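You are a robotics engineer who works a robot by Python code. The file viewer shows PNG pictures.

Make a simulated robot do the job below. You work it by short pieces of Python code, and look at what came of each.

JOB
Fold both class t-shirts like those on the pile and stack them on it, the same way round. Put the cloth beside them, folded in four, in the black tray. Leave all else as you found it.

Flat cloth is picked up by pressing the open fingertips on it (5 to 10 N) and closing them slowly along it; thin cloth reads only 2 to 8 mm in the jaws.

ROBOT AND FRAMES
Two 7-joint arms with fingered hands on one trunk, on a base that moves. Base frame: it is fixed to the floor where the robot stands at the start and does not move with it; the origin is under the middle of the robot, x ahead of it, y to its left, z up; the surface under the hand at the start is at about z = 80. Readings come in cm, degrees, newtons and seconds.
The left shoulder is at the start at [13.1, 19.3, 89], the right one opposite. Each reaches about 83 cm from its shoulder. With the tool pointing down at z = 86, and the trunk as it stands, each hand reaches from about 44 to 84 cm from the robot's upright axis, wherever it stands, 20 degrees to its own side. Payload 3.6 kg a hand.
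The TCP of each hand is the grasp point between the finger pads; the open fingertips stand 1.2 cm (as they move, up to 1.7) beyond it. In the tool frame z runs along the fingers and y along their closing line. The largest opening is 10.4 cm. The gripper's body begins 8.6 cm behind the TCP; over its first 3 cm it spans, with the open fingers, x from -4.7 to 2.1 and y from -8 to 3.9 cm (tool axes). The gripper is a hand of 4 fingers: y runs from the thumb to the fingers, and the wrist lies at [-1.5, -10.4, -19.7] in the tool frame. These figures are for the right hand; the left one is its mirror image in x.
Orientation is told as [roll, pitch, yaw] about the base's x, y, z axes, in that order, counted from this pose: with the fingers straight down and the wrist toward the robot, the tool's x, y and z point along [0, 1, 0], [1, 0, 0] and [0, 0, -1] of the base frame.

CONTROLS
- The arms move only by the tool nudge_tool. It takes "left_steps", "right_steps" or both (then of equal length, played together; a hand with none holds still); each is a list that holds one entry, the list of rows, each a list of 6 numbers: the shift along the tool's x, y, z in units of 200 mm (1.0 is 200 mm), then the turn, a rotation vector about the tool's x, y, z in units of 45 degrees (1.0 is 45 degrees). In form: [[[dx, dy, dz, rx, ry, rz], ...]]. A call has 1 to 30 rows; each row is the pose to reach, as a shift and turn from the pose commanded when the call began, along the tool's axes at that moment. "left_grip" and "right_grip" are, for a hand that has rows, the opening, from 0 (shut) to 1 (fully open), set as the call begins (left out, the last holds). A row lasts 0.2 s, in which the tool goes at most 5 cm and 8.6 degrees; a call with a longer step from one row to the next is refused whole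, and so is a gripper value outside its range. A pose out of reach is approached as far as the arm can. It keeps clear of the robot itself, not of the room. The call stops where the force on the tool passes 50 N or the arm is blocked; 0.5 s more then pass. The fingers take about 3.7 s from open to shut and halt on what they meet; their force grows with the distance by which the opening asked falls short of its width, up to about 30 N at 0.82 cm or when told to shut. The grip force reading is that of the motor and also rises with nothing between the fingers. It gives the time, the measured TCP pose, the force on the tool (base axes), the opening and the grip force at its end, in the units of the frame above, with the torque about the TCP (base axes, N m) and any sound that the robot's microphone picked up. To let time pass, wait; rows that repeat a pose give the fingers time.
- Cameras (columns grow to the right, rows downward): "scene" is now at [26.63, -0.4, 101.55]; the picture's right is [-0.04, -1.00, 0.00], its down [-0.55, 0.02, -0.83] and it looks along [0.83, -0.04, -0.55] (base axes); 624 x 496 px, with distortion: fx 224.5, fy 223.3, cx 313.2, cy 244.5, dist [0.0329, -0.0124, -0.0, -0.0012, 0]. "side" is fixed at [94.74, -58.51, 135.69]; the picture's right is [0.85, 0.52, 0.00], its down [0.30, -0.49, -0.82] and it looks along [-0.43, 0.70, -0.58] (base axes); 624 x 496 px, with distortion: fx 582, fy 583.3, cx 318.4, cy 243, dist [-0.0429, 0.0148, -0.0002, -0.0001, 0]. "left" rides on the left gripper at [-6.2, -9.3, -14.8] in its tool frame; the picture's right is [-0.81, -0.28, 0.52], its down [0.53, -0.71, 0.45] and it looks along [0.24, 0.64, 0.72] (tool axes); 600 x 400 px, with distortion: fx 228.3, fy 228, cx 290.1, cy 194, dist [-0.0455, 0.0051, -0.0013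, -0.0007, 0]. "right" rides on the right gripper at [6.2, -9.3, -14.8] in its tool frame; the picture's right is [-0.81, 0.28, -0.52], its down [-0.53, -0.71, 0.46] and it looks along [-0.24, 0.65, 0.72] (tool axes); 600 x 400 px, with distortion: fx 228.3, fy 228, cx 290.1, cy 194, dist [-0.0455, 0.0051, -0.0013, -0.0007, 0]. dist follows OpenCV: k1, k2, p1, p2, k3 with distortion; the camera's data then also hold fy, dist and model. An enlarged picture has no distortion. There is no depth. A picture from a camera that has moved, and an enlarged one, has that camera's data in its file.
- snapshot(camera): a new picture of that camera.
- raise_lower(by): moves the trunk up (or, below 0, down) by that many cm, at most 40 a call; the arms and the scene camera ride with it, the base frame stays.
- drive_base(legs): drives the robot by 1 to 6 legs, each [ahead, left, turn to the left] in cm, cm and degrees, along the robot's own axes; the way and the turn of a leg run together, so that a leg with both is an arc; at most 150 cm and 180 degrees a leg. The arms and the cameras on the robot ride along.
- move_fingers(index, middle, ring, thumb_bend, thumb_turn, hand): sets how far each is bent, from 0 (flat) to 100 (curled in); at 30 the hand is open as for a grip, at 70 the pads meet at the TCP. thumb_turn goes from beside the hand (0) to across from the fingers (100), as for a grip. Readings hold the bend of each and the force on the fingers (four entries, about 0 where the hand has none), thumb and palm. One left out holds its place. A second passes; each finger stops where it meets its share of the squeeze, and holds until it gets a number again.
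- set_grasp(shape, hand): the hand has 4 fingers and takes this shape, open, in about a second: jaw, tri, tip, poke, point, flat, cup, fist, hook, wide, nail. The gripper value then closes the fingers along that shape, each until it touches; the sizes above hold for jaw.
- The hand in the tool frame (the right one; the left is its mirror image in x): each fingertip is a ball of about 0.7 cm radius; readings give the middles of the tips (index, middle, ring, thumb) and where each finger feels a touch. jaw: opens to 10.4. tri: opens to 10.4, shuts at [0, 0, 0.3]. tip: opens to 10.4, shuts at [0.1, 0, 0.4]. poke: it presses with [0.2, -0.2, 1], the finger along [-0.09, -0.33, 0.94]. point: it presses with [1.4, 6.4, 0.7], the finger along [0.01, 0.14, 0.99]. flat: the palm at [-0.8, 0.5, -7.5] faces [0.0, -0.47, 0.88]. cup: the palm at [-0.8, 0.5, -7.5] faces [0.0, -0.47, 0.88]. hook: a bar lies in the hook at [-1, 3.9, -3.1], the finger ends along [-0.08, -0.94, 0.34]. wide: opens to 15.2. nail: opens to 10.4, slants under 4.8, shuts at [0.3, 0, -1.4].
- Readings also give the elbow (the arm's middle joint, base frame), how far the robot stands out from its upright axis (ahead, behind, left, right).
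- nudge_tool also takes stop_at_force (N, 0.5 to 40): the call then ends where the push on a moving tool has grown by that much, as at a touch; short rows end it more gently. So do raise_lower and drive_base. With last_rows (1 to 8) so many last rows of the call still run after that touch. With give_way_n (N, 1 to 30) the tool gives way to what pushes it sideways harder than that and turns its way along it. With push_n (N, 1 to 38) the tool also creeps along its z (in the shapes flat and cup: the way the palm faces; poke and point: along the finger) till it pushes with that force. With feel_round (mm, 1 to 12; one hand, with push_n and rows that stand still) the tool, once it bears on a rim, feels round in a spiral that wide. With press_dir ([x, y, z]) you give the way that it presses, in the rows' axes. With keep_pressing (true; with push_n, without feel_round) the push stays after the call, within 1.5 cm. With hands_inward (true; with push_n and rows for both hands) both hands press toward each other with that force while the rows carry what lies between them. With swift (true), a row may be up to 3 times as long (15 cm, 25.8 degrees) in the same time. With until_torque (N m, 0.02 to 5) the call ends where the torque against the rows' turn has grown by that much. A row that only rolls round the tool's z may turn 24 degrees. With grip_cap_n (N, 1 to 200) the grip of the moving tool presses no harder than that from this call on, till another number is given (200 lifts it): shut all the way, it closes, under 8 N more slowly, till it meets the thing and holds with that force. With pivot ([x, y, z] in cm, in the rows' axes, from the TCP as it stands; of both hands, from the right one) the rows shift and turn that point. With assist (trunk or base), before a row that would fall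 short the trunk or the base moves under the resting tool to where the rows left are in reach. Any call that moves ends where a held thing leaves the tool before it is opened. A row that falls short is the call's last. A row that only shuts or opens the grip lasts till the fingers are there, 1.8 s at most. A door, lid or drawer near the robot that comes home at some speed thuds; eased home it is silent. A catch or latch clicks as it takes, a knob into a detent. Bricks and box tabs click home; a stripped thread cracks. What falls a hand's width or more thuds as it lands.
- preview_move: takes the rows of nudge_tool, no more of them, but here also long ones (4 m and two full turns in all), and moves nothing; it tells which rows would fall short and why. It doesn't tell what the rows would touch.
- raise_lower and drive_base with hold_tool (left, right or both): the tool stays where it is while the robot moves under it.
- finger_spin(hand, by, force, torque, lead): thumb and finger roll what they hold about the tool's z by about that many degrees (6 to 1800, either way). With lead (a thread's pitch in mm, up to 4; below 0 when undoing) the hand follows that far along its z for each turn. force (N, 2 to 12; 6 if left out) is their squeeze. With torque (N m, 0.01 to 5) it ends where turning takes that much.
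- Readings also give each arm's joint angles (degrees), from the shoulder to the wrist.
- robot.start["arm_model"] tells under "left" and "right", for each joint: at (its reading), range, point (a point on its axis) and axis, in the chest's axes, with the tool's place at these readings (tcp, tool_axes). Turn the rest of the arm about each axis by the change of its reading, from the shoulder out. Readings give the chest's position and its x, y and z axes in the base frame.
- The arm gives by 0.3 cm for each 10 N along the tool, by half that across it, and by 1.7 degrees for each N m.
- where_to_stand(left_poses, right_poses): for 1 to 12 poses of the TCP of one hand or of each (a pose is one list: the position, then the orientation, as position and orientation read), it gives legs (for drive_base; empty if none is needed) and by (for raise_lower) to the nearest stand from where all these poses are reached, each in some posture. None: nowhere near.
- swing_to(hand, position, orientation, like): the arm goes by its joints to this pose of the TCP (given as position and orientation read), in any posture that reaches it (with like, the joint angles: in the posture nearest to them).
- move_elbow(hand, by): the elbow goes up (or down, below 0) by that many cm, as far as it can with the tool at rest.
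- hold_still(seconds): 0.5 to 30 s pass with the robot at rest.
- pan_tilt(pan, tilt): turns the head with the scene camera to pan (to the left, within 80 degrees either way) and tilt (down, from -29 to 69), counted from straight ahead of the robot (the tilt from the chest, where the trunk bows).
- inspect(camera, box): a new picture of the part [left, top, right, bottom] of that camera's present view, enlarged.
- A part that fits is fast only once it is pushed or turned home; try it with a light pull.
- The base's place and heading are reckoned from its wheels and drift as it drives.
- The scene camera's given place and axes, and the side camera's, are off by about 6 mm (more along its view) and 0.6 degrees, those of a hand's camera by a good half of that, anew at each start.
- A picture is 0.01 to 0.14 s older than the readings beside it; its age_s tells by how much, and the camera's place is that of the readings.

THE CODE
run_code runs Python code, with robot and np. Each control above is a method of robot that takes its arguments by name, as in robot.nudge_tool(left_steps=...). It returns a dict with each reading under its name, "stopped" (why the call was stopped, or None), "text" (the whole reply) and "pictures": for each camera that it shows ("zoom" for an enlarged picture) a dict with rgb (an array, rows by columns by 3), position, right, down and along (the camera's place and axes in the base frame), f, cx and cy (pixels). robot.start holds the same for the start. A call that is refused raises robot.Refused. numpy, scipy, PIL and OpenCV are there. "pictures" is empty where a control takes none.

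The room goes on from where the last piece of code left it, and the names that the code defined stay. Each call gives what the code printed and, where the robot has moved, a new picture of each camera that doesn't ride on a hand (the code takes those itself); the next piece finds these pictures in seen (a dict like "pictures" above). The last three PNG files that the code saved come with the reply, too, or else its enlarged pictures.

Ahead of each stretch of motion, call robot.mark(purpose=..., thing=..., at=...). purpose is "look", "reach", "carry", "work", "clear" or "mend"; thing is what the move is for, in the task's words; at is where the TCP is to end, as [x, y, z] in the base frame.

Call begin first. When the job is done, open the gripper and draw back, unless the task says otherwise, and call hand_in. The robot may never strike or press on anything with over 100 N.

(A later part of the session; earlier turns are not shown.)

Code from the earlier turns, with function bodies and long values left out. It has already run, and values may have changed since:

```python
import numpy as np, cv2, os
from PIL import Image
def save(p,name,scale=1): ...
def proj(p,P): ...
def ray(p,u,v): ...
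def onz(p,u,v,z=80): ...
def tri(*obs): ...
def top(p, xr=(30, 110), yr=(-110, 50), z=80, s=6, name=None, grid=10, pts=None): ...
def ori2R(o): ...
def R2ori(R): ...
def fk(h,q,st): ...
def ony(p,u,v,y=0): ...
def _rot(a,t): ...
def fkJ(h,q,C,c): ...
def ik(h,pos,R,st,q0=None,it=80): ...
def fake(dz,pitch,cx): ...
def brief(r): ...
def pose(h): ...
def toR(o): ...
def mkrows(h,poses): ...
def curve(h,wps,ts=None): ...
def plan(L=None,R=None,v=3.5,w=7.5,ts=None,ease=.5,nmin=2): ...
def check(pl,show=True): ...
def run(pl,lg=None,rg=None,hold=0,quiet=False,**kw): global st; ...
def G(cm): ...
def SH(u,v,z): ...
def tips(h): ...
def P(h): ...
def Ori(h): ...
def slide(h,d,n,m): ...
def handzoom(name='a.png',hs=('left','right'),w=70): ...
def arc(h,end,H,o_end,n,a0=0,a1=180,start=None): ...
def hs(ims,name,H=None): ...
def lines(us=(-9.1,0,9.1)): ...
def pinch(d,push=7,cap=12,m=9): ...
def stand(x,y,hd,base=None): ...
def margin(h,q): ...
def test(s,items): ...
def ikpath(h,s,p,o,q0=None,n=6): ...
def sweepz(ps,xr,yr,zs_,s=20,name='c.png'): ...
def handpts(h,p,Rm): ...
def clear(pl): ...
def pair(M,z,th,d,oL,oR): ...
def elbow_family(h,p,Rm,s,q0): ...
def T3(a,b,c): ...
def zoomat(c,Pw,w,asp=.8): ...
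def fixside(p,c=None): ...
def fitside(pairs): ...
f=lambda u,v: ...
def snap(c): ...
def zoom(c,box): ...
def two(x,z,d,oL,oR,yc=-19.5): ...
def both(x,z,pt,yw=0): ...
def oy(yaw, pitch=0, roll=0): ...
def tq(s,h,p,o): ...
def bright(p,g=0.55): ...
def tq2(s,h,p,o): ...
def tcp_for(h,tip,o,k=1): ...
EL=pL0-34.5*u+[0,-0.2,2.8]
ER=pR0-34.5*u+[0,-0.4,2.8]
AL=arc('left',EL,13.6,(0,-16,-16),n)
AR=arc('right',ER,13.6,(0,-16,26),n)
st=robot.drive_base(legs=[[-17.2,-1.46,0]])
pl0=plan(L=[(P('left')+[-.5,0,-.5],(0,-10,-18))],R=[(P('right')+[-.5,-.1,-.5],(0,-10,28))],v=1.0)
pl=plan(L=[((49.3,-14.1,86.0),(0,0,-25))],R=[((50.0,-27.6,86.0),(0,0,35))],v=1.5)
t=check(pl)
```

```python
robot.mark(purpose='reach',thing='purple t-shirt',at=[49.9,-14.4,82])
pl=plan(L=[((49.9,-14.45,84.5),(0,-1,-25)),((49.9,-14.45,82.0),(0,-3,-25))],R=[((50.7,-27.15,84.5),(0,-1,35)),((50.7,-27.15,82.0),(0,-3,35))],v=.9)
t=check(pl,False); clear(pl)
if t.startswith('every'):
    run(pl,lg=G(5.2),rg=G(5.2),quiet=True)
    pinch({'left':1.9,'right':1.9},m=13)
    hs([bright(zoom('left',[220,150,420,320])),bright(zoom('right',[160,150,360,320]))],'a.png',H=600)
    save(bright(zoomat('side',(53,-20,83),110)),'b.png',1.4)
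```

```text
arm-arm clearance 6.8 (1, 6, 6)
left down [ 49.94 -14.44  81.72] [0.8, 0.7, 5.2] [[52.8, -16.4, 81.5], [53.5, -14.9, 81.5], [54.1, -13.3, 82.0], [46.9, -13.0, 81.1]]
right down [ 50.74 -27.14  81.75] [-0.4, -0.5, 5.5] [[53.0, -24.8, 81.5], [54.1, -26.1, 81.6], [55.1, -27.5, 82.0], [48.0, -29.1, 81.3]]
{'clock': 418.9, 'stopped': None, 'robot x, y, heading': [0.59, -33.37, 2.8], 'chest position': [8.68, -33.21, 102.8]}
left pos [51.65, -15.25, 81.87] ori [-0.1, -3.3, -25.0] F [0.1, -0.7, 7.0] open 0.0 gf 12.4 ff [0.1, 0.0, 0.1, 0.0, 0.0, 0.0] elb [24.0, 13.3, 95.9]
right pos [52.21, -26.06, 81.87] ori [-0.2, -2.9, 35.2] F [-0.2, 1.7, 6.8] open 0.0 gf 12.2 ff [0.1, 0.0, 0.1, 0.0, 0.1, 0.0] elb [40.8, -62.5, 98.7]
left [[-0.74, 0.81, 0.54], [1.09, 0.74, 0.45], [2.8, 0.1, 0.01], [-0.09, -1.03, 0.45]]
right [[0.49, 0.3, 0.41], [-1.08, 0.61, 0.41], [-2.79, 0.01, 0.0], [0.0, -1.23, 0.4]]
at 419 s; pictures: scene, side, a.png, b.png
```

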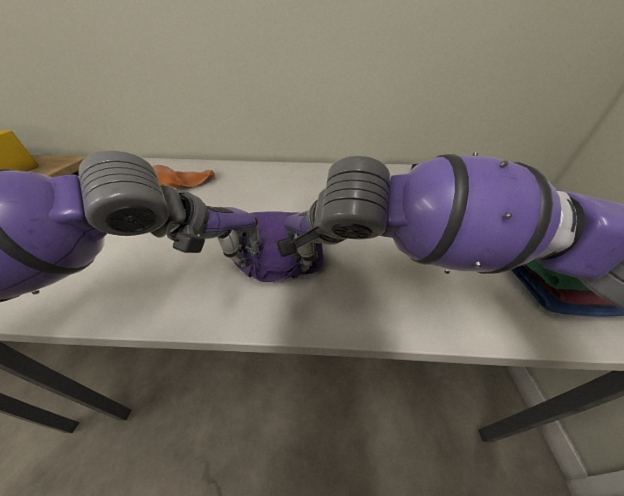

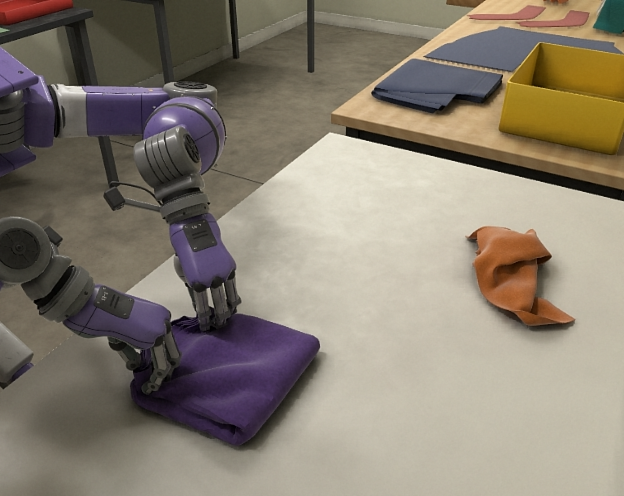

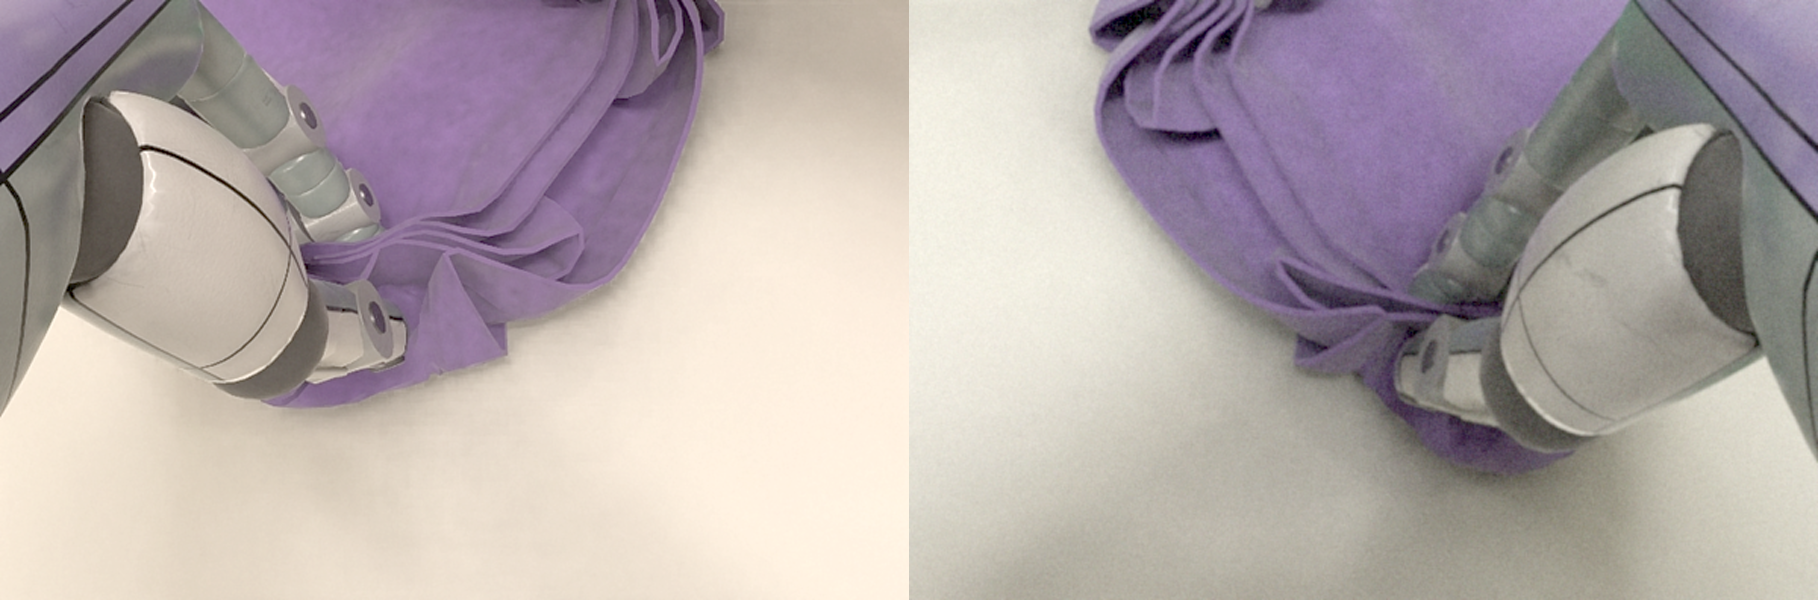

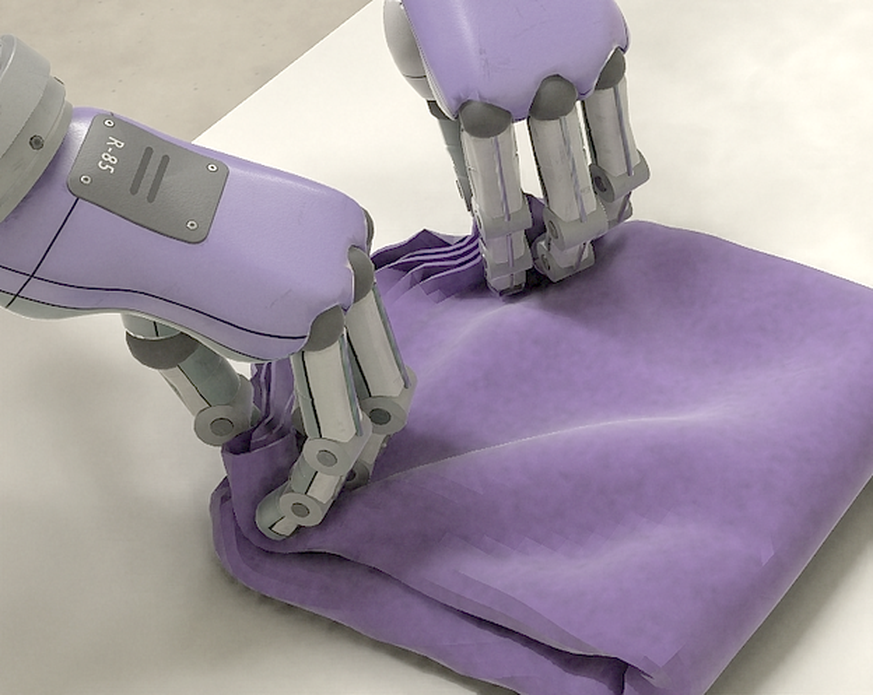

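```python
robot.mark(purpose='carry',thing='purple t-shirt',at=[55,-14.3,91])
pl=plan(L=[((52.2,-15.0,86),(0,-3,-25)),((54.5,-14.4,91),(0,-3,-24))],R=[((52.9,-26.2,86),(0,-3,35)),((55.5,-26.2,91),(0,-3,34))],v=1.6)
t=check(pl,False); clear(pl)
if t.startswith('every'):
    run(pl)
    hs([bright(zoomat('side',(56,-20,86),130)),bright(zoomat('scene',(55,-20,86),70))],'a.png',H=620)
```

```text
arm-arm clearance 5.2 (0, 1, 1)
{'clock': 421.0, 'stopped': None, 'robot x, y, heading': [0.59, -33.38, 2.8], 'chest position': [8.76, -33.19, 102.79]}
left pos [54.58, -14.42, 90.68] ori [0.2, -2.7, -24.0] F [0.1, -0.5, -0.2] open 0.0 gf 11.5 ff [0.1, 0.1, 0.0, 0.0, 0.0, 0.0] elb [27.3, 11.7, 98.7]
right pos [55.54, -26.2, 90.71] ori [-0.1, -2.8, 33.7] F [-0.3, 1.1, -0.1] open 0.0 gf 12.0 ff [0.1, 0.0, 0.0, 0.0, 0.0, 0.0] elb [41.2, -61.4, 103.5]
at 421 s; pictures: scene, side, a.png
```

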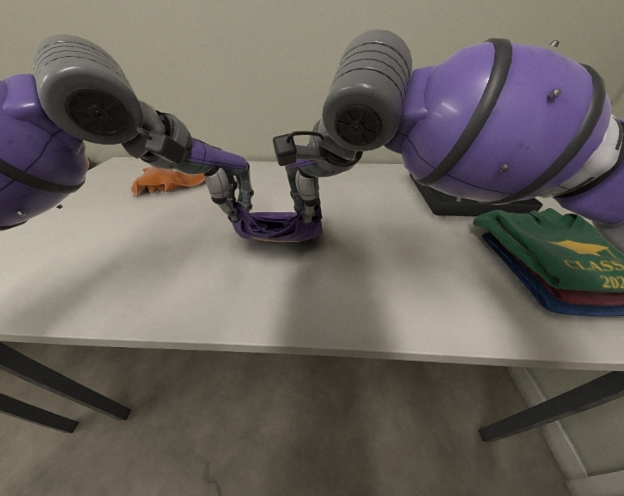

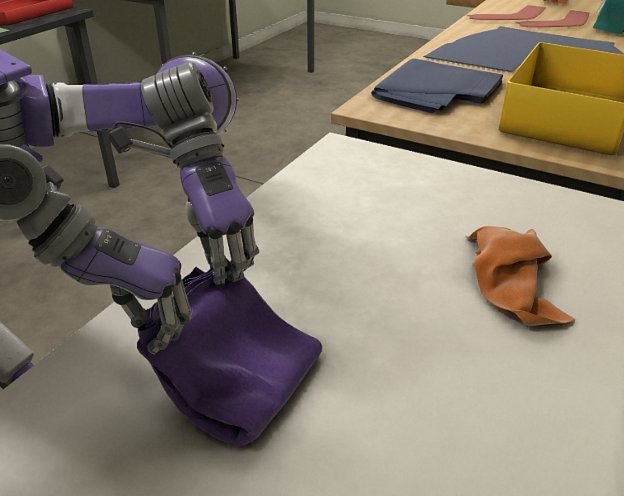

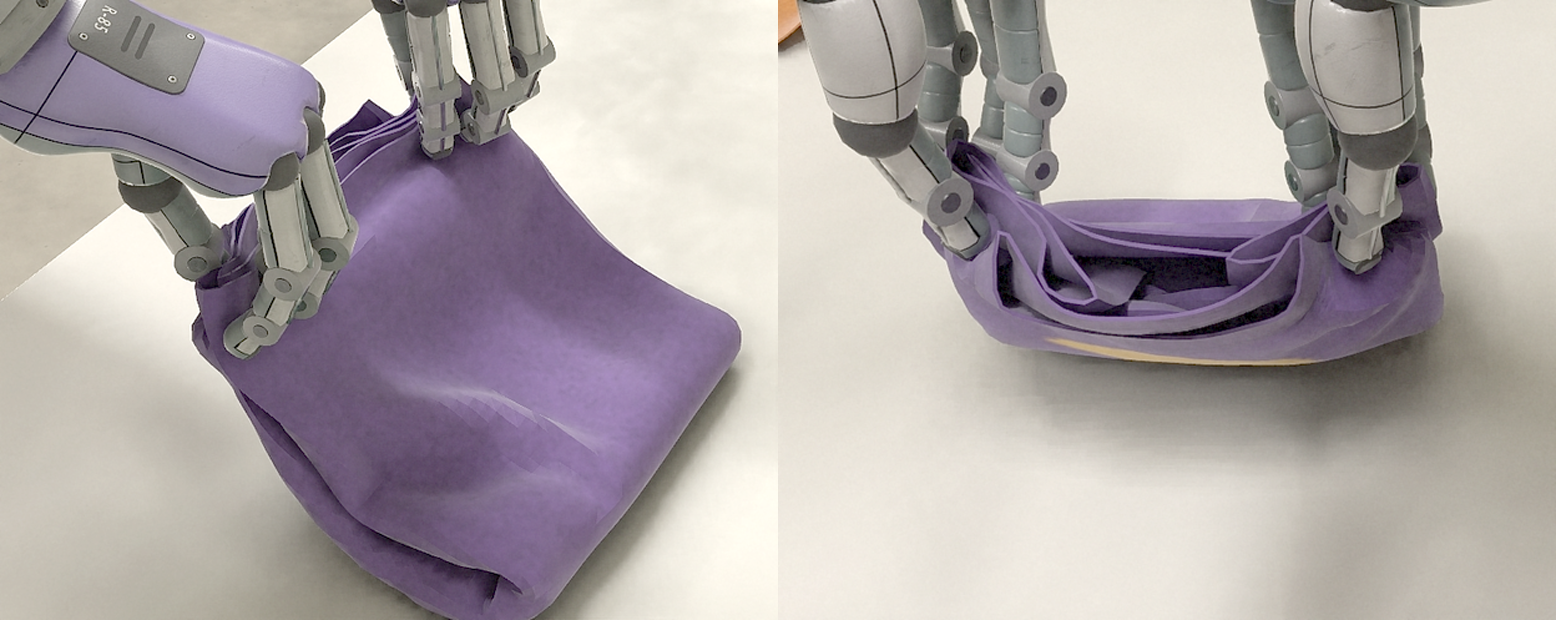

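```python
pl=plan(L=[((59.5,-13.4,98),(0,-5,-22)),((61.5,-13.2,104),(0,-8,-21)),((61.5,-13.2,110),(0,-10,-20))],R=[((60.9,-26.0,98),(0,-5,32)),((63,-26.0,104),(0,-8,31)),((63,-26.0,110),(0,-10,30))],v=2.5)
t=check(pl); clear(pl)
if t.startswith('every'):
    robot.mark(purpose='carry',thing='purple t-shirt',at=[61.5,-13.2,110])
    run(pl)
    hs([bright(zoomat('side',(62,-20,101),150)),bright(zoomat('scene',(62,-20,102),110))],'a.png',H=620)
for S in [(-7,-55,0),(-5,-55,-8),(-7,-52,-12),(-5,-58,0),(-5,-55,8)]:
    s=stand(*S); print(S)
    for it in [('left',(46,-71.5,105),(0,-10,-18)),('right',(48,-84.3,105),(0,-10,32)),('left',(62,-69,90),(0,10,-18)),('right',(64,-82,90),(0,10,32))]:
        print('  ',tq2(s,*it))
```

```text
left 11 rows; ik err 0.05 elbow min z 99.1 q [137.  41. -53.  86.  77. -90.  19.]
right 11 rows; ik err 0.04 elbow min z 103.9 q [ 147.   15.  -69.   74. -105.   81. -146.]
every row is in reach
left fingertips at the last pose, as now bent (base frame): [[62.1, -14.1, 109.6], [62.6, -12.4, 109.6], [62.6, -10.5, 109.9], [60.6, -12.9, 109.4]]
right fingertips at the last pose, as now bent (base frame): [[63.2, -25.4, 109.6], [64.1, -26.8, 109.7], [64.5, -28.5, 110.0], [62.1, -26.7, 109.4]]
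arm-arm clearance 5.9 (0, 6, 6)
{'clock': 423.6, 'stopped': None, 'robot x, y, heading': [0.59, -33.38, 2.8], 'chest position': [8.76, -33.19, 102.74]}
left pos [61.52, -13.13, 110.0] ori [-0.4, -9.9, -19.8] F [0.7, -2.7, -0.4] open 0.0 gf 12.4 ff [0.0, 0.1, 0.1, 0.0, 0.0, 0.0] elb [32.8, 6.1, 107.7]
right pos [62.99, -26.06, 110.06] ori [0.1, -10.1, 30.1] F [-0.5, 3.1, -0.1] open 0.0 gf 11.7 ff [0.0, 0.0, 0.0, 0.0, 0.1, 0.0] elb [40.3, -56.3, 112.8]
(-7, -55, 0)
   l (46, -71.5, 105) (0, -10, -18) e0.0 m20 q[143, -1, -68, 86, 61, -95, 65] elb[32.0, -39.0, 111.0]
   r (48, -84.3, 105) (0, -10, 32) e5.0 m0 q[111, 70, -33, 100, -86, 82, -172] elb[15.0, -103.0, 101.0]
   l (62, -69, 90) (0, 10, -18) e6.0 m0 q[137, -23, -69, 2, 68, -72, 12] elb[30.0, -51.0, 107.0]
   r (64, -82, 90) (0, 10, 32) e19.8 m0 q[130, 60, -75, 69, -100, 75, -172] elb[21.0, -100.0, 103.0]
(-5, -55, -8)
   l (46, -71.5, 105) (0, -10, -18) e0.0 m13 q[143, 9, -67, 98, 62, -102, 71] elb[37.0, -40.0, 111.0]
   r (48, -84.3, 105) (0, -10, 32) e6.5 m0 q[103, 45, -11, 99, -103, 102, -172] elb[20.0, -100.0, 95.0]
   l (62, -69, 90) (0, 10, -18) e0.0 m23 q[130, 1, -71, 50, 64, -84, 36] elb[38.0, -44.0, 104.0]
   r (64, -82, 90) (0, 10, 32) e20.7 m0 q[150, 49, -113, 66, -77, 60, -172] elb[20.0, -100.0, 109.0]
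(-7, -52, -12)
   l (46, -71.5, 105) (0, -10, -18) e0.0 m13 q[142, 9, -68, 92, 59, -101, 69] elb[36.0, -40.0, 111.0]
   r (48, -84.3, 105) (0, -10, 32) e14.2 m0 q[113, 65, -45, 91, -81, 74, -172] elb[8.0, -103.0, 100.0]
   l (62, -69, 90) (0, 10, -18) e0.0 m21 q[131, -2, -71, 38, 63, -82, 32] elb[36.0, -46.0, 105.0]
   r (64, -82, 90) (0, 10, 32) e26.4 m0 q[130, 48, -75, 60, -102, 73, -172] elb[17.0, -99.0, 103.0]
(-5, -58, 0)
   l (46, -71.5, 105) (0, -10, -18) e0.0 m17 q[143, 4, -67, 96, 63, -98, 68] elb[35.0, -39.0, 111.0]
   r (48, -84.3, 105) (0, -10, 32) e0.0 m0 q[126, 66, -46, 104, -86, 85, -172] elb[19.0, -105.0, 103.0]
   l (62, -69, 90) (0, 10, -18) e0.0 m13 q[131, -9, -72, 39, 65, -81, 29] elb[35.0, -47.0, 105.0]
   r (64, -82, 90) (0, 10, 32) e15.5 m0 q[151, 54, -113, 71, -79, 62, -172] elb[24.0, -101.0, 109.0]
(-5, -55, 8)
   l (46, -71.5, 105) (0, -10, -18) e0.0 m12 q[145, -10, -68, 83, 62, -92, 64] elb[31.0, -39.0, 112.0]
   r (48, -84.3, 105) (0, -10, 32) e4.5 m0 q[95, 48, 14, 106, -108, 115, -172] elb[29.0, -94.0, 93.0]
   l (62, -69, 90) (0, 10, -18) e4.6 m0 q[134, -23, -71, 25, 65, -73, 28] elb[31.0, -46.0, 106.0]
   r (64, -82, 90) (0, 10, 32) e11.3 m0 q[170, 58, -147, 79, -66, 46, -172] elb[26.0, -96.0, 112.0]
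at 424 s; pictures: scene, side, a.png
```

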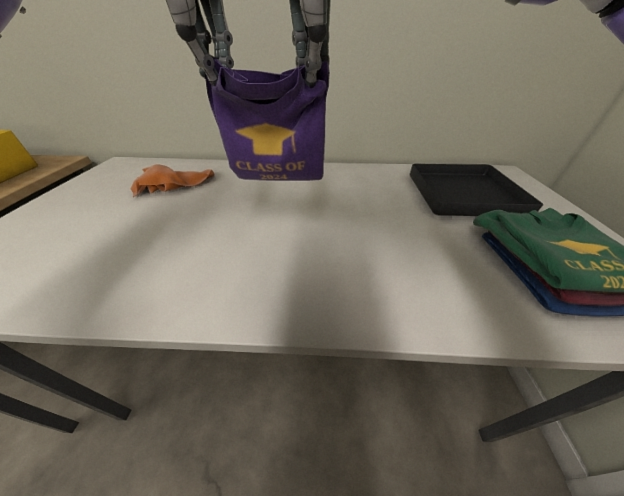

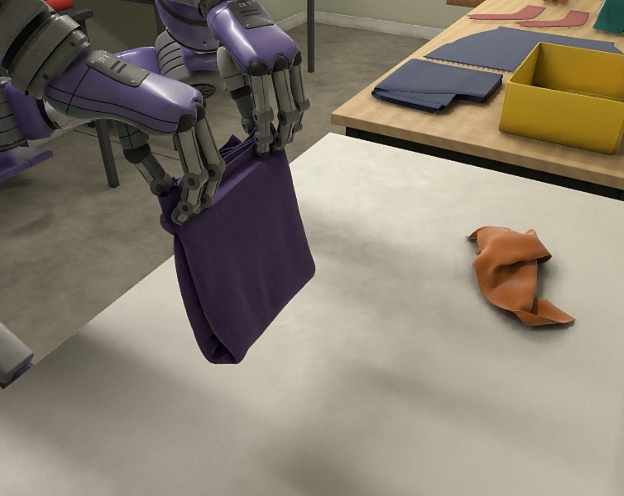

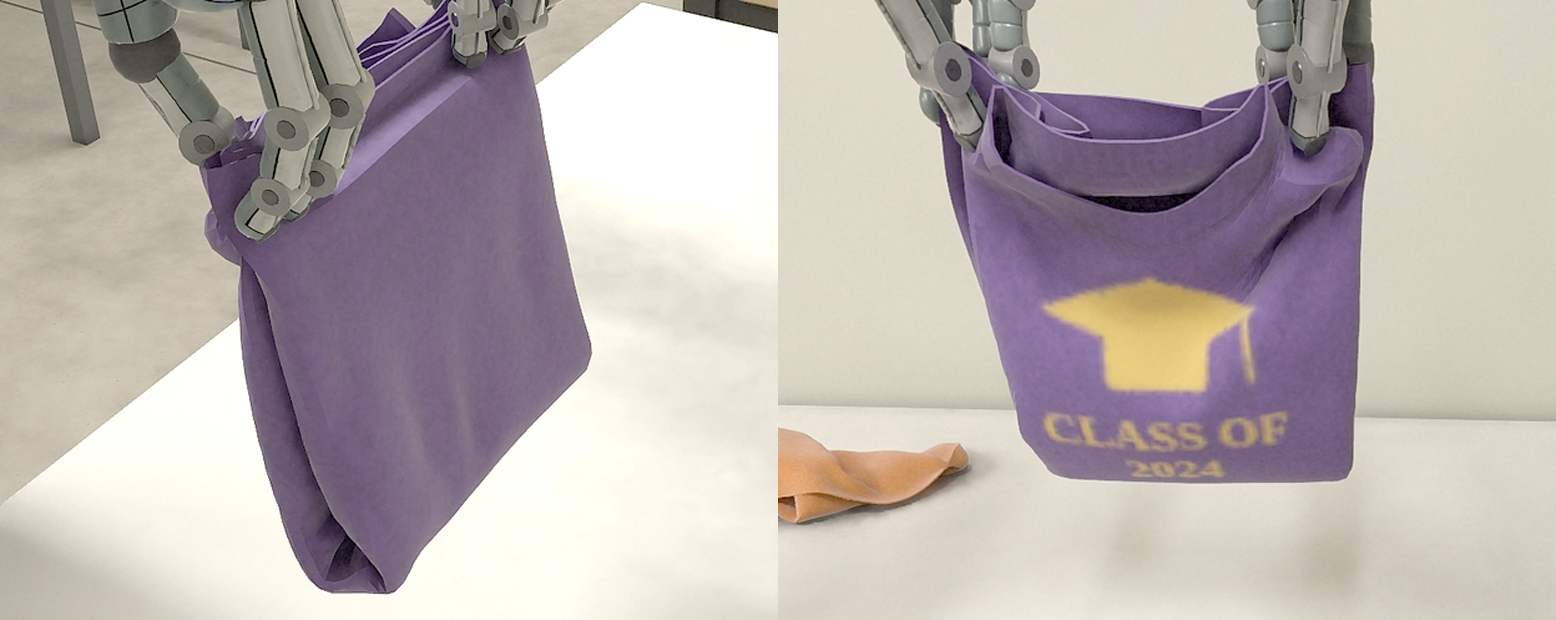

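```python
for S in [(-5,-56,0),(-3,-58,0),(-3,-58,6),(-1,-58,0)]:
    s=stand(*S); print(S)
    for it in [('left',(46,-71.8,105),(0,-10,-25)),('right',(48,-84.1,105),(0,-10,16)),('left',(62,-69.5,91),(0,5,-25)),('right',(64,-81.8,91),(0,5,16)),('left',(67,-69,91),(0,-5,-25)),('right',(69,-81,91),(0,-5,12))]:
        print('  ',tq2(s,*it))
pc=snap('scene'); save(bright(top(pc,(30,110),(-125,-40),z=80,s=8),.8),'b.png')
```

```text
(-5, -56, 0)
   l (46, -71.8, 105) (0, -10, -25) e0.0 m22 q[142, 3, -67, 93, 63, -93, 62] elb[35.0, -38.0, 111.0]
   r (48, -84.1, 105) (0, -10, 16) e0.0 m16 q[137, 70, -60, 109, -93, 83, -156] elb[17.0, -104.0, 105.0]
   l (62, -69.5, 91) (0, 5, -25) e0.0 m14 q[131, -9, -71, 43, 65, -76, 26] elb[35.0, -45.0, 104.0]
   r (64, -81.8, 91) (0, 5, 16) e0.0 m0 q[129, 42, -72, 67, -101, 76, -172] elb[30.0, -94.0, 103.0]
   l (67, -69, 91) (0, -5, -25) e0.0 m14 q[129, -8, -70, 40, 60, -65, 23] elb[35.0, -44.0, 103.0]
   r (69, -81, 91) (0, -5, 12) e0.0 m3 q[127, 39, -72, 63, -106, 64, -168] elb[31.0, -93.0, 102.0]
(-3, -58, 0)
   l (46, -71.8, 105) (0, -10, -25) e0.0 m19 q[142, 6, -65, 100, 65, -95, 65] elb[37.0, -38.0, 111.0]
   r (48, -84.1, 105) (0, -10, 16) e0.0 m21 q[138, 70, -59, 115, -93, 84, -150] elb[19.0, -106.0, 105.0]
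   l (62, -69.5, 91) (0, 5, -25) e0.0 m21 q[129, -1, -71, 58, 64, -80, 32] elb[38.0, -42.0, 104.0]
   r (64, -81.8, 91) (0, 5, 16) e0.0 m6 q[128, 44, -73, 76, -102, 77, -165] elb[31.0, -97.0, 103.0]
   l (67, -69, 91) (0, -5, -25) e0.0 m23 q[127, 0, -70, 56, 58, -69, 30] elb[38.0, -42.0, 102.0]
   r (69, -81, 91) (0, -5, 12) e0.0 m10 q[127, 42, -73, 72, -109, 66, -161] elb[32.0, -96.0, 102.0]
(-3, -58, 6)
   l (46, -71.8, 105) (0, -10, -25) e0.0 m22 q[143, -1, -66, 95, 65, -92, 62] elb[34.0, -38.0, 111.0]
   r (48, -84.1, 105) (0, -10, 16) e0.0 m20 q[139, 80, -58, 117, -91, 86, -151] elb[19.0, -106.0, 105.0]
   l (62, -69.5, 91) (0, 5, -25) e0.0 m10 q[131, -12, -71, 46, 66, -77, 27] elb[35.0, -44.0, 104.0]
   r (64, -81.8, 91) (0, 5, 16) e0.0 m8 q[128, 55, -72, 82, -101, 78, -164] elb[31.0, -98.0, 103.0]
   l (67, -69, 91) (0, -5, -25) e0.0 m11 q[129, -12, -70, 43, 60, -65, 24] elb[35.0, -44.0, 103.0]
   r (69, -81, 91) (0, -5, 12) e0.0 m12 q[126, 52, -72, 79, -108, 67, -160] elb[32.0, -97.0, 102.0]
(-1, -58, 0)
   l (46, -71.8, 105) (0, -10, -25) e0.0 m17 q[143, 6, -65, 103, 66, -97, 68] elb[39.0, -38.0, 111.0]
   r (48, -84.1, 105) (0, -10, 16) e0.0 m23 q[138, 73, -58, 118, -91, 85, -149] elb[20.0, -107.0, 105.0]
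   l (62, -69.5, 91) (0, 5, -25) e0.0 m24 q[129, 1, -71, 66, 64, -82, 37] elb[40.0, -41.0, 103.0]
   r (64, -81.8, 91) (0, 5, 16) e0.0 m9 q[128, 48, -72, 82, -102, 78, -162] elb[32.0, -99.0, 103.0]
   l (67, -69, 91) (0, -5, -25) e0.0 m25 q[126, 3, -71, 64, 57, -72, 35] elb[40.0, -40.0, 102.0]
   r (69, -81, 91) (0, -5, 12) e0.0 m14 q[126, 45, -73, 79, -109, 67, -158] elb[33.0, -98.0, 102.0]
at 427 s; pictures: b.png
```

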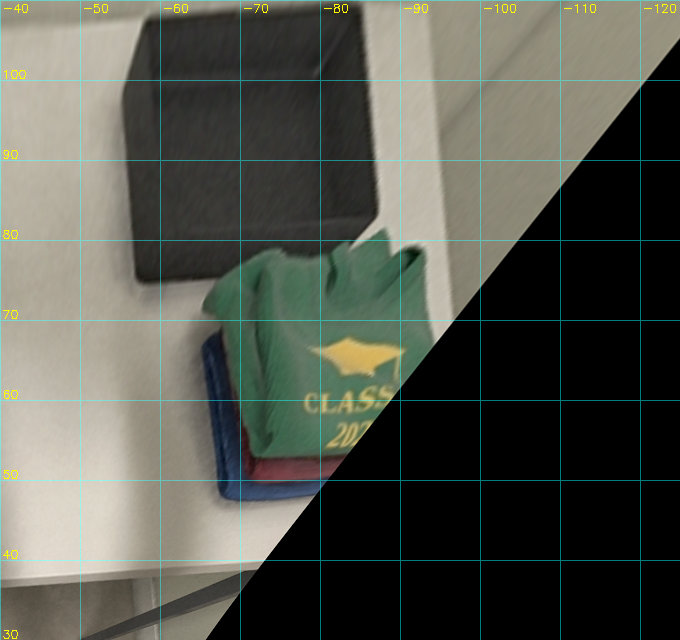

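```python
robot.mark(purpose='carry',thing='purple t-shirt',at=[47,-72,110])
pl=plan(L=[((56,-25.5,110),(0,-10,-22))],R=[((57.7,-37.7,110),(0,-10,21))],v=3); t=check(pl,False); clear(pl)
if t.startswith('every'):
    run(pl,quiet=True)
    a=np.radians(2.8); d=np.array([-2-0.6,-57+33.4])
    st=robot.drive_base(legs=[[d[0]*np.cos(a)+d[1]*np.sin(a)+0.5,-d[0]*np.sin(a)+d[1]*np.cos(a),-2.8]]); brief(st); print(st['stands out'])
    pc=snap('scene')
    ims=[top(pc,(38,82),(-98,-56),z=z,s=14,grid=5) for z in (81,84,87)]
    Image.fromarray(bright(np.hstack(ims),.75)).save('b.png')
    save(bright(zoomat('scene',(57,-76,85),90),.75),'a.png',1.6)
```

```text
arm-arm clearance 4.6 (5, 6, 6)
{'clock': 431.3, 'stopped': None, 'robot x, y, heading': [-1.98, -57.54, 0.3], 'chest position': [6.13, -57.58, 102.78]}
left pos [53.69, -52.24, 109.87] ori [0.1, -10.2, -24.9] F [0.5, -1.4, -0.2] open 0.0 gf 12.1 ff [0.1, 0.1, 0.0, 0.0, 0.0, 0.0] elb [34.4, -23.8, 109.3]
right pos [54.78, -64.57, 109.89] ori [-0.1, -10.0, 18.0] F [-0.4, 1.2, 0.2] open 0.0 gf 12.1 ff [0.0, 0.0, 0.0, 0.0, 0.0, 0.0] elb [32.8, -92.6, 111.8]
[61.0, 29.0, 41.0, 42.0]
at 431 s; pictures: scene, side, b.png, a.png
```

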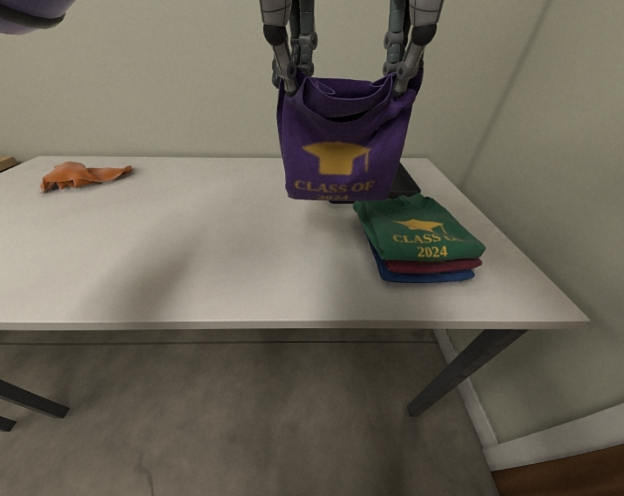

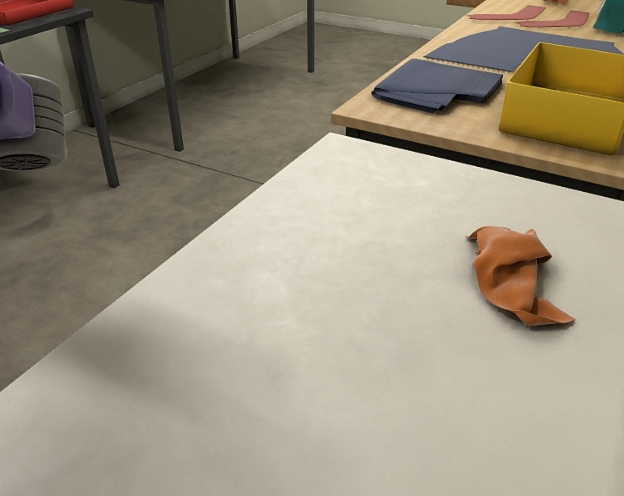

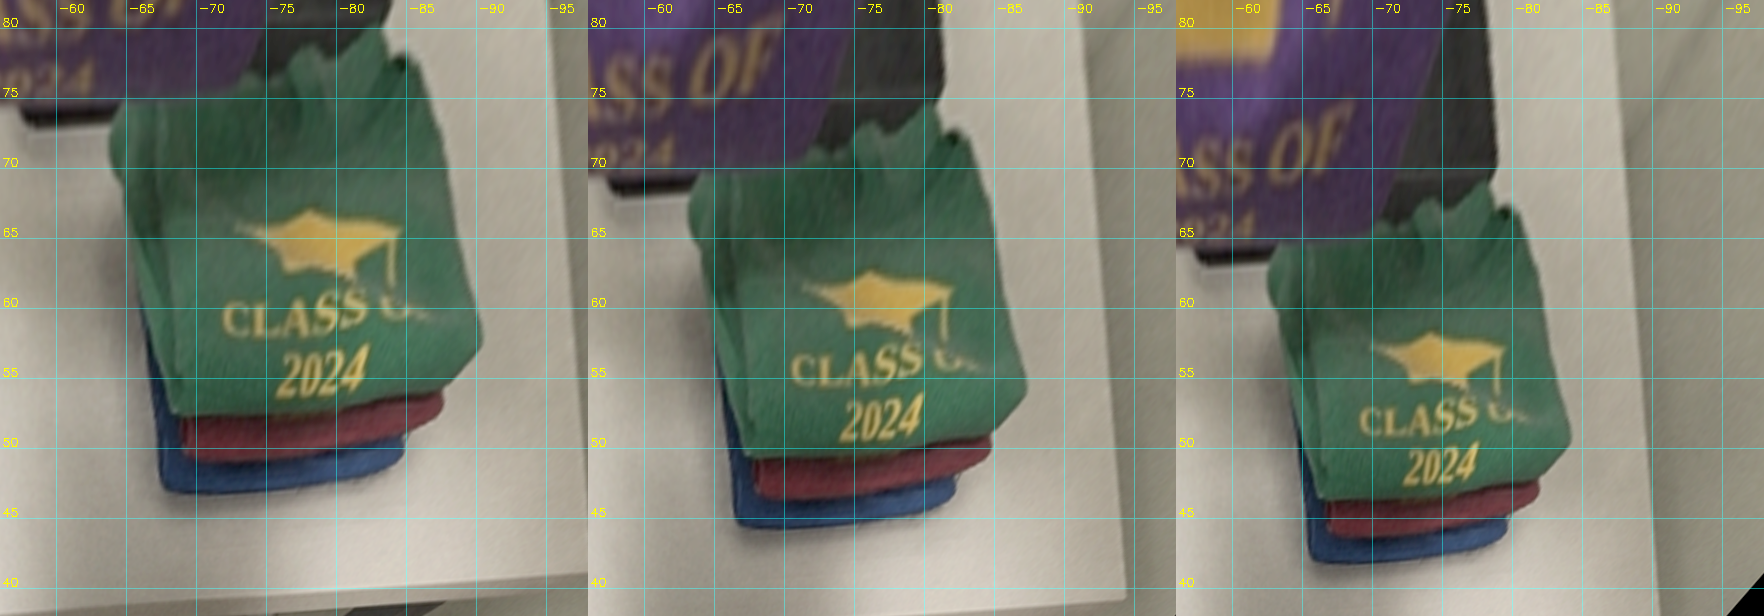

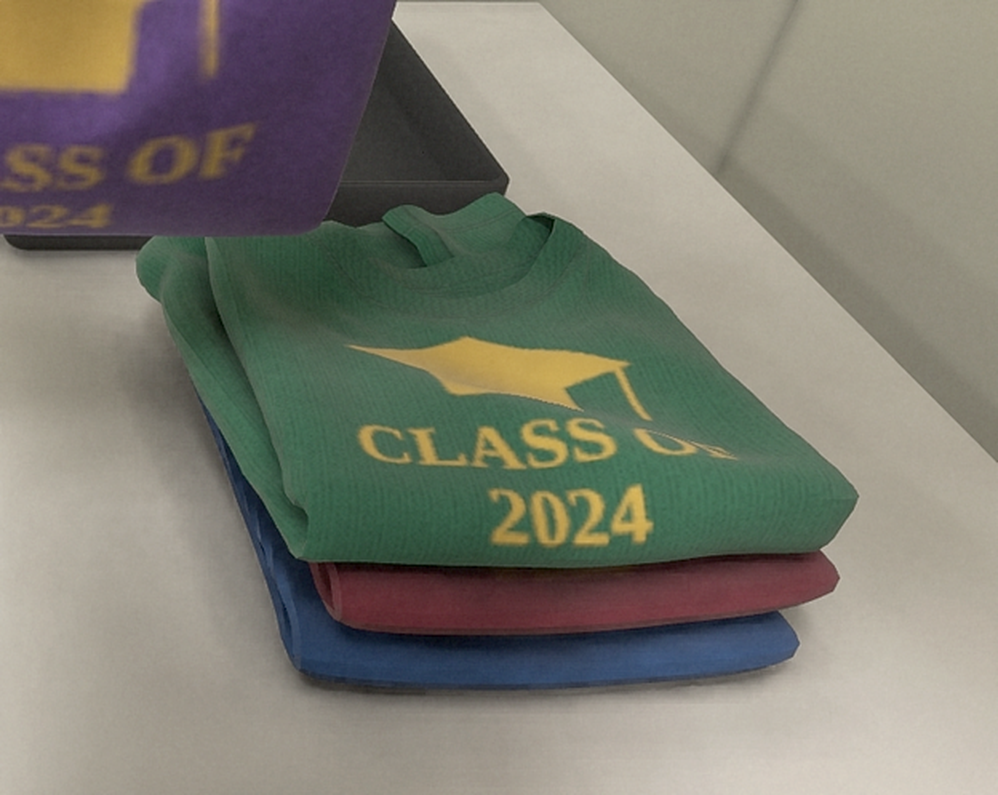

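```python
def onx(p,u,v,x):
    o,d=ray(p,u,v); return (o+d*(x-o[0])/d[0]).round(1)
Z=zoomat('scene',(54.2,-58.4,99),90); save(bright(Z,.75),'a.png',1.5)
print(Z['rgb'].shape)
pc=snap('scene')
print(onx(pc,287,197,53.0),onx(pc,388,199,54.5),onx(pc,337,201,53.5), (P('left')+P('right'))/2)
hs([bright(snap('left')),bright(snap('right'))],'c.png',H=560)
```

```text
(497, 624, 3)
[ 53.  -50.2  94. ] [ 54.5 -67.3  93.4] [ 53.5 -58.7  93.2] [ 54.235 -58.405 109.88 ]
at 431 s; pictures: a.png, c.png
```

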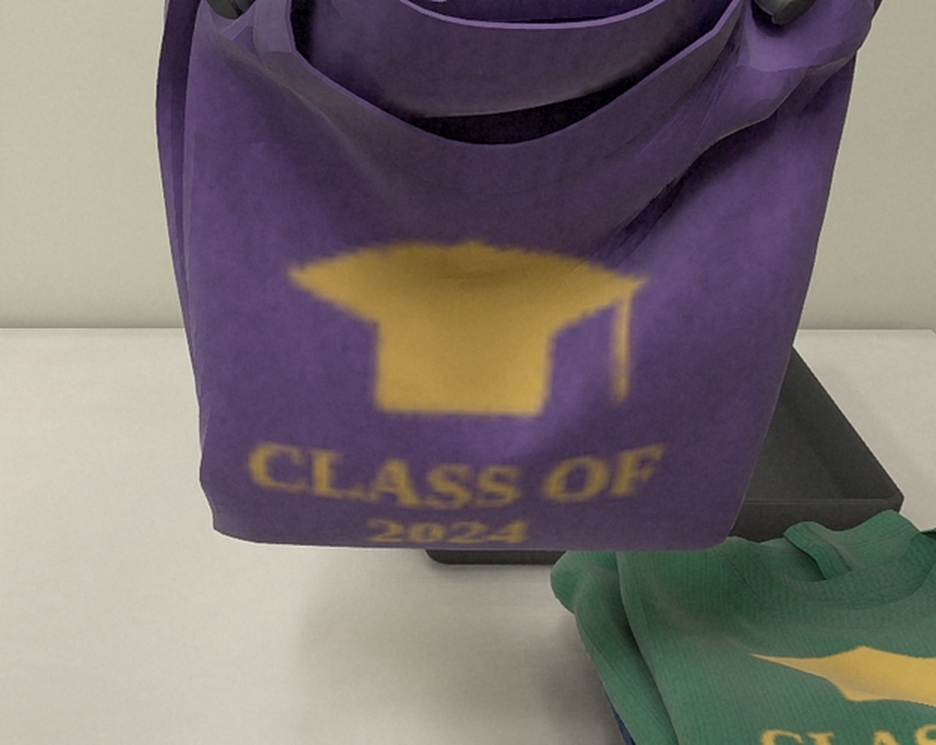

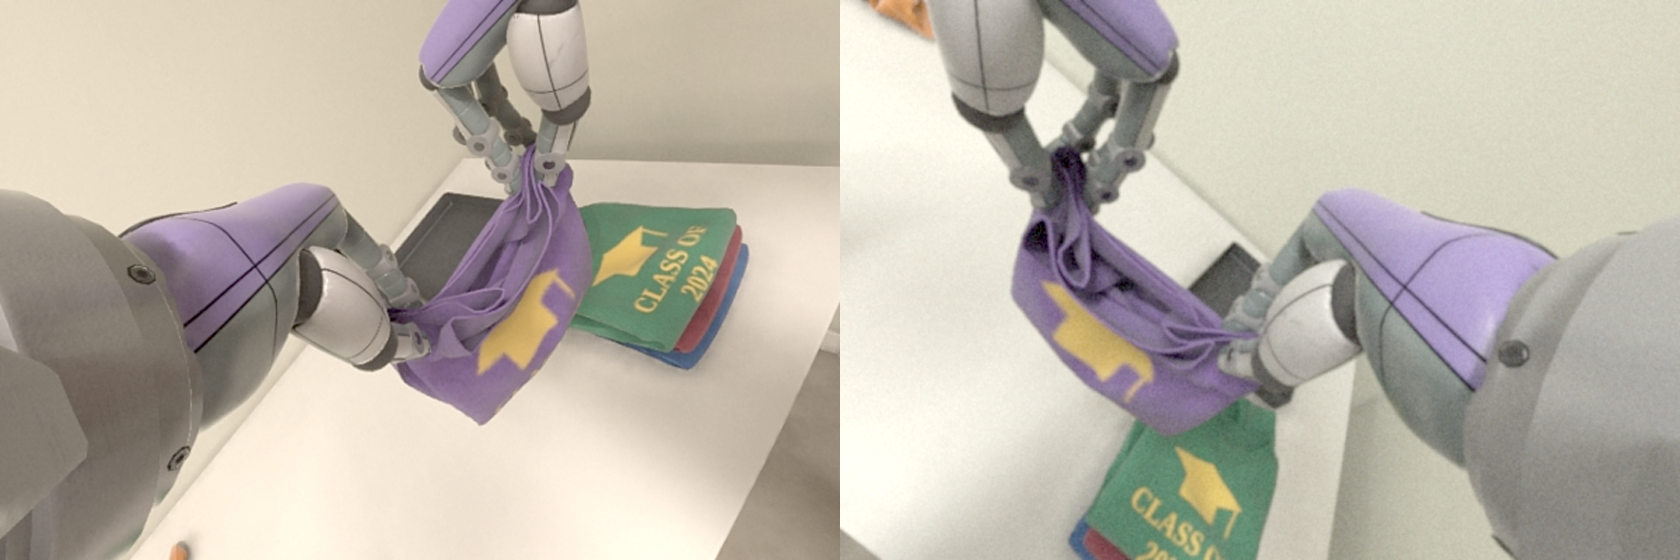

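```python
Z1=zoomat('scene',(55,-76,86),80); Z2=zoomat('left',(55,-76,86),90); Z3=zoomat('right',(57,-76,86),100)
f=lambda z:(lambda b:np.pad(b,((0,max(0,497-b.shape[0])),(0,max(0,624-b.shape[1])),(0,0)))[:497,:624])(bright(z,.75))
Image.fromarray(np.hstack([f(z) for z in (Z1,Z2,Z3)])).save('a.png')
pL=snap('left'); pR=snap('right')
ims=[top(p,(40,76),(-92,-60),z=z,s=14,grid=5) for p,z in ((pL,83),(pL,87),(pR,83),(pR,87))]
Image.fromarray(bright(np.hstack(ims),.75)).save('b.png')
```

```text
at 431 s; pictures: a.png, b.png
```

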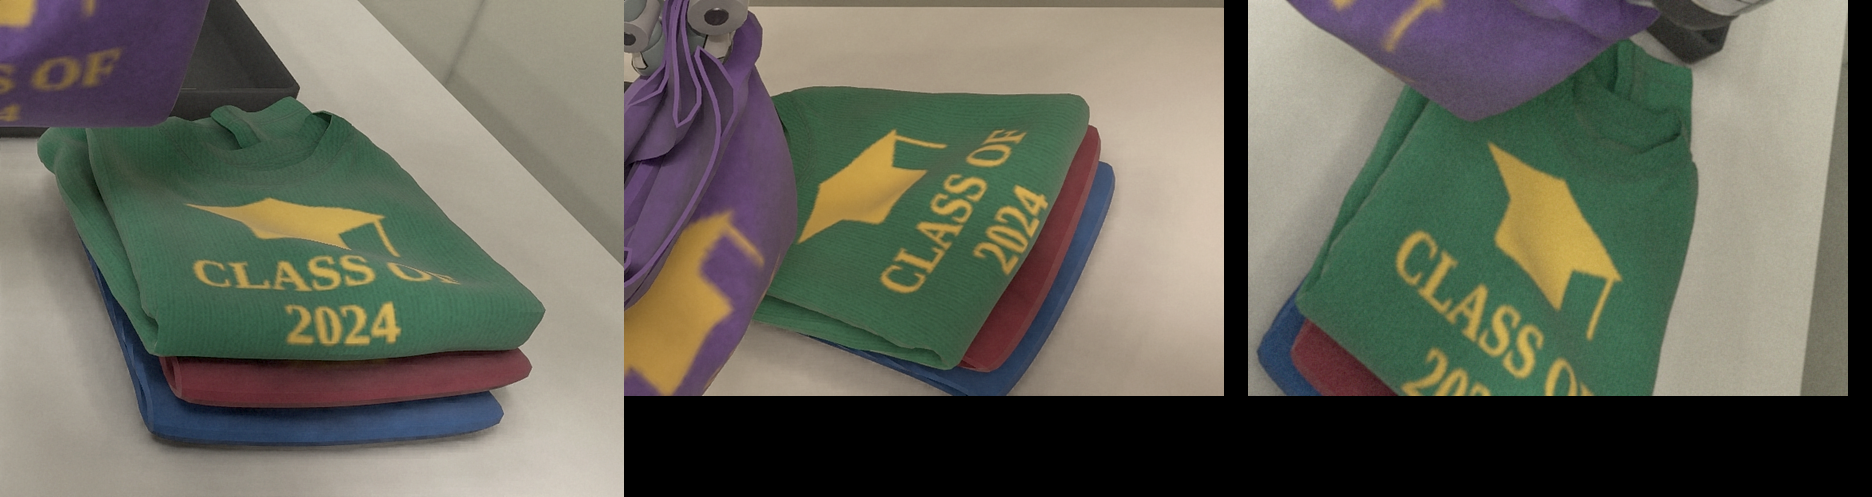

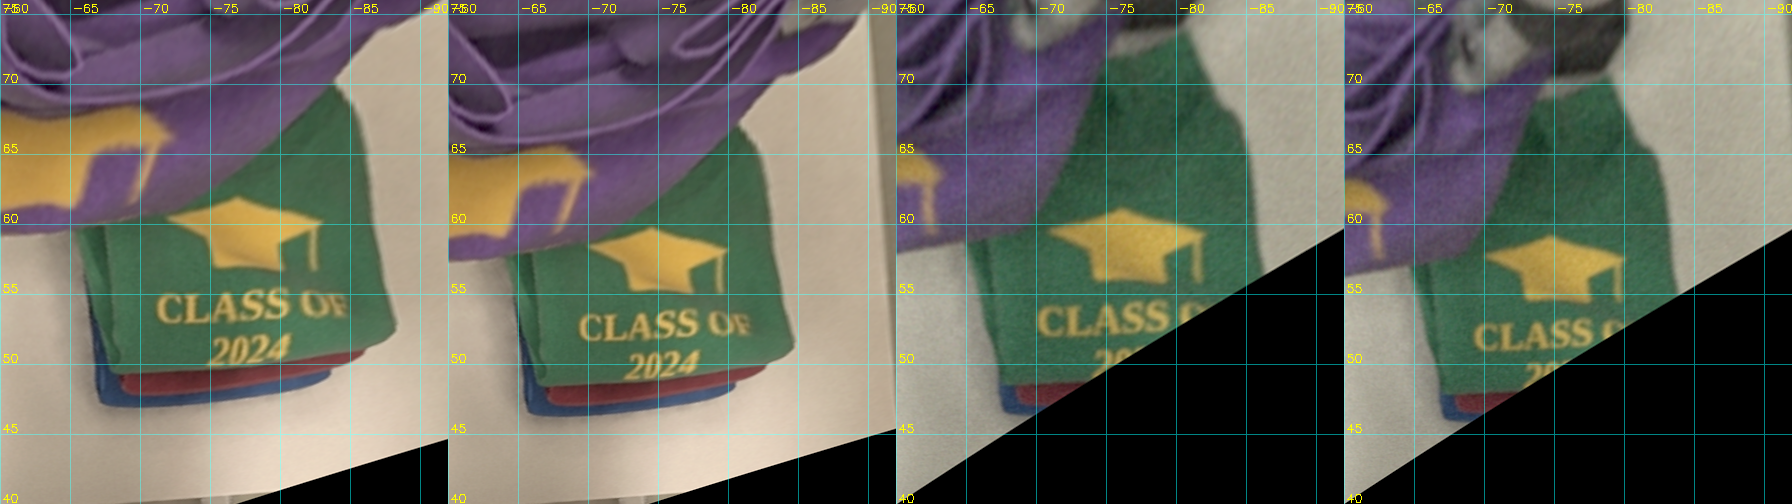

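```python
print('cap left',tri((Z1,187,205),(Z2,799-624,243),(Z3,1489-1248,142)))
print('cap right',tri((Z1,384,216),(Z2,895-624,131),(Z3,1621-1248,279)))
print('tassel',tri((Z1,393,253),(Z2,944-624,146),(Z3,1590-1248,338)))
print('C',tri((Z1,205,274),(Z2,900-624,281),(Z3,1412-1248,255)))
print('2',tri((Z1,299,325),(Z2,994-624,260),(Z3,1422-1248,372)))
print('4',tri((Z1,388,325),(Z2,1030-624,200)))
print('green near left',tri((Z1,160,354),(Z2,952-624,368),(Z3,1298-1248,305)))
print('green near right',tri((Z1,545,311),(Z2,1086-624,97)))
print('red near left',tri((Z1,182,400),(Z2,992-624,367)),'red near right',tri((Z1,531,368),(Z2,1098-624,127)))
print('collar right tip',tri((Z1,331,113),(Z3,1682-1248,122)))
```

```text
cap left (array([ 58.42, -70.32,  86.11]), [0.03, 0.24, 0.22])
cap right (array([ 58.14, -80.49,  86.09]), [0.12, 0.2, 0.27])
tassel (array([ 55.13, -80.07,  86.06]), [0.27, 0.25, 0.39])
C (array([ 52.3 , -70.11,  86.53]), [0.19, 0.35, 0.35])
2 (array([ 49.62, -73.67,  85.95]), [0.04, 0.31, 0.29])
4 (array([ 50.37, -78.1 ,  85.54]), [0.05, 0.05])
green near left (array([ 48.61, -67.6 ,  84.64]), [0.01, 0.33, 0.33])
green near right (array([ 50.95, -85.02,  86.35]), [0.11, 0.11])
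red near left (array([ 48.09, -69.24,  82.27]), [0.2, 0.2]) red near right (array([ 50.51, -85.76,  83.11]), [0.12, 0.12])
collar right tip (array([ 67.15, -80.02,  86.93]), [0.09, 0.09])
at 431 s; pictures: none, as the robot has not moved
```

```python
A=pair((51,-72),107.5,8+90,12.3,(0,-10,-22),(0,-10,18)); B=pair((49.6,-76.1),104.6,8+90,12.3,(0,-9,-22),(0,-9,17))
pl=plan(L=[A[0],B[0]],R=[A[1],B[1]],v=2.2); t=check(pl); clear(pl); print(B)
if t.startswith('every'):
    robot.mark(purpose='carry',thing='purple t-shirt',at=[49.6,-76.1,104.6])
    run(pl,hold=2); print(st['stands out'])
    hs([bright(zoomat('scene',(50,-76,93),110),.75),bright(snap('left'),.8)],'a.png',H=620)
```

```text
left 11 rows; ik err 0.05 elbow min z 109.6 q [142.   7. -67.  98.  65. -95.  65.]
right 11 rows; ik err 0.05 elbow min z 105.6 q [ 137.   67.  -61.  112.  -94.   84. -151.]
every row is in reach
left fingertips at the last pose, as now bent (base frame): [[49.3, -71.0, 104.2], [49.9, -69.3, 104.2], [49.9, -67.5, 104.6], [48.0, -69.7, 104.1]]
right fingertips at the last pose, as now bent (base frame): [[50.8, -81.6, 104.2], [51.3, -83.1, 104.3], [51.3, -84.8, 104.6], [49.4, -82.6, 104.0]]
arm-arm clearance 3.6 (10, 6, 6)
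((array([ 48.74408543, -70.00985138, 104.6       ]), (0, -9, -22)), (array([ 50.45591457, -82.19014862, 104.6       ]), (0, -9, 17)))
{'clock': 434.0, 'stopped': None, 'robot x, y, heading': [-1.98, -57.55, 0.3], 'chest position': [6.12, -57.57, 102.85]}
left pos [48.75, -70.01, 104.59] ori [0.1, -9.0, -21.8] F [0.2, -1.1, 0.0] open 0.0 gf 12.0 ff [0.0, 0.1, 0.1, 0.0, 0.0, 0.0] elb [37.7, -37.3, 110.6]
right pos [50.44, -82.17, 104.56] ori [-0.2, -8.9, 16.8] F [-0.7, 1.5, 0.0] open 0.0 gf 11.8 ff [0.0, 0.0, 0.0, 0.0, 0.0, 0.0] elb [22.0, -104.5, 105.5]
[57.0, 29.0, 26.0, 54.0]
at 434 s; pictures: scene, side, a.png
```

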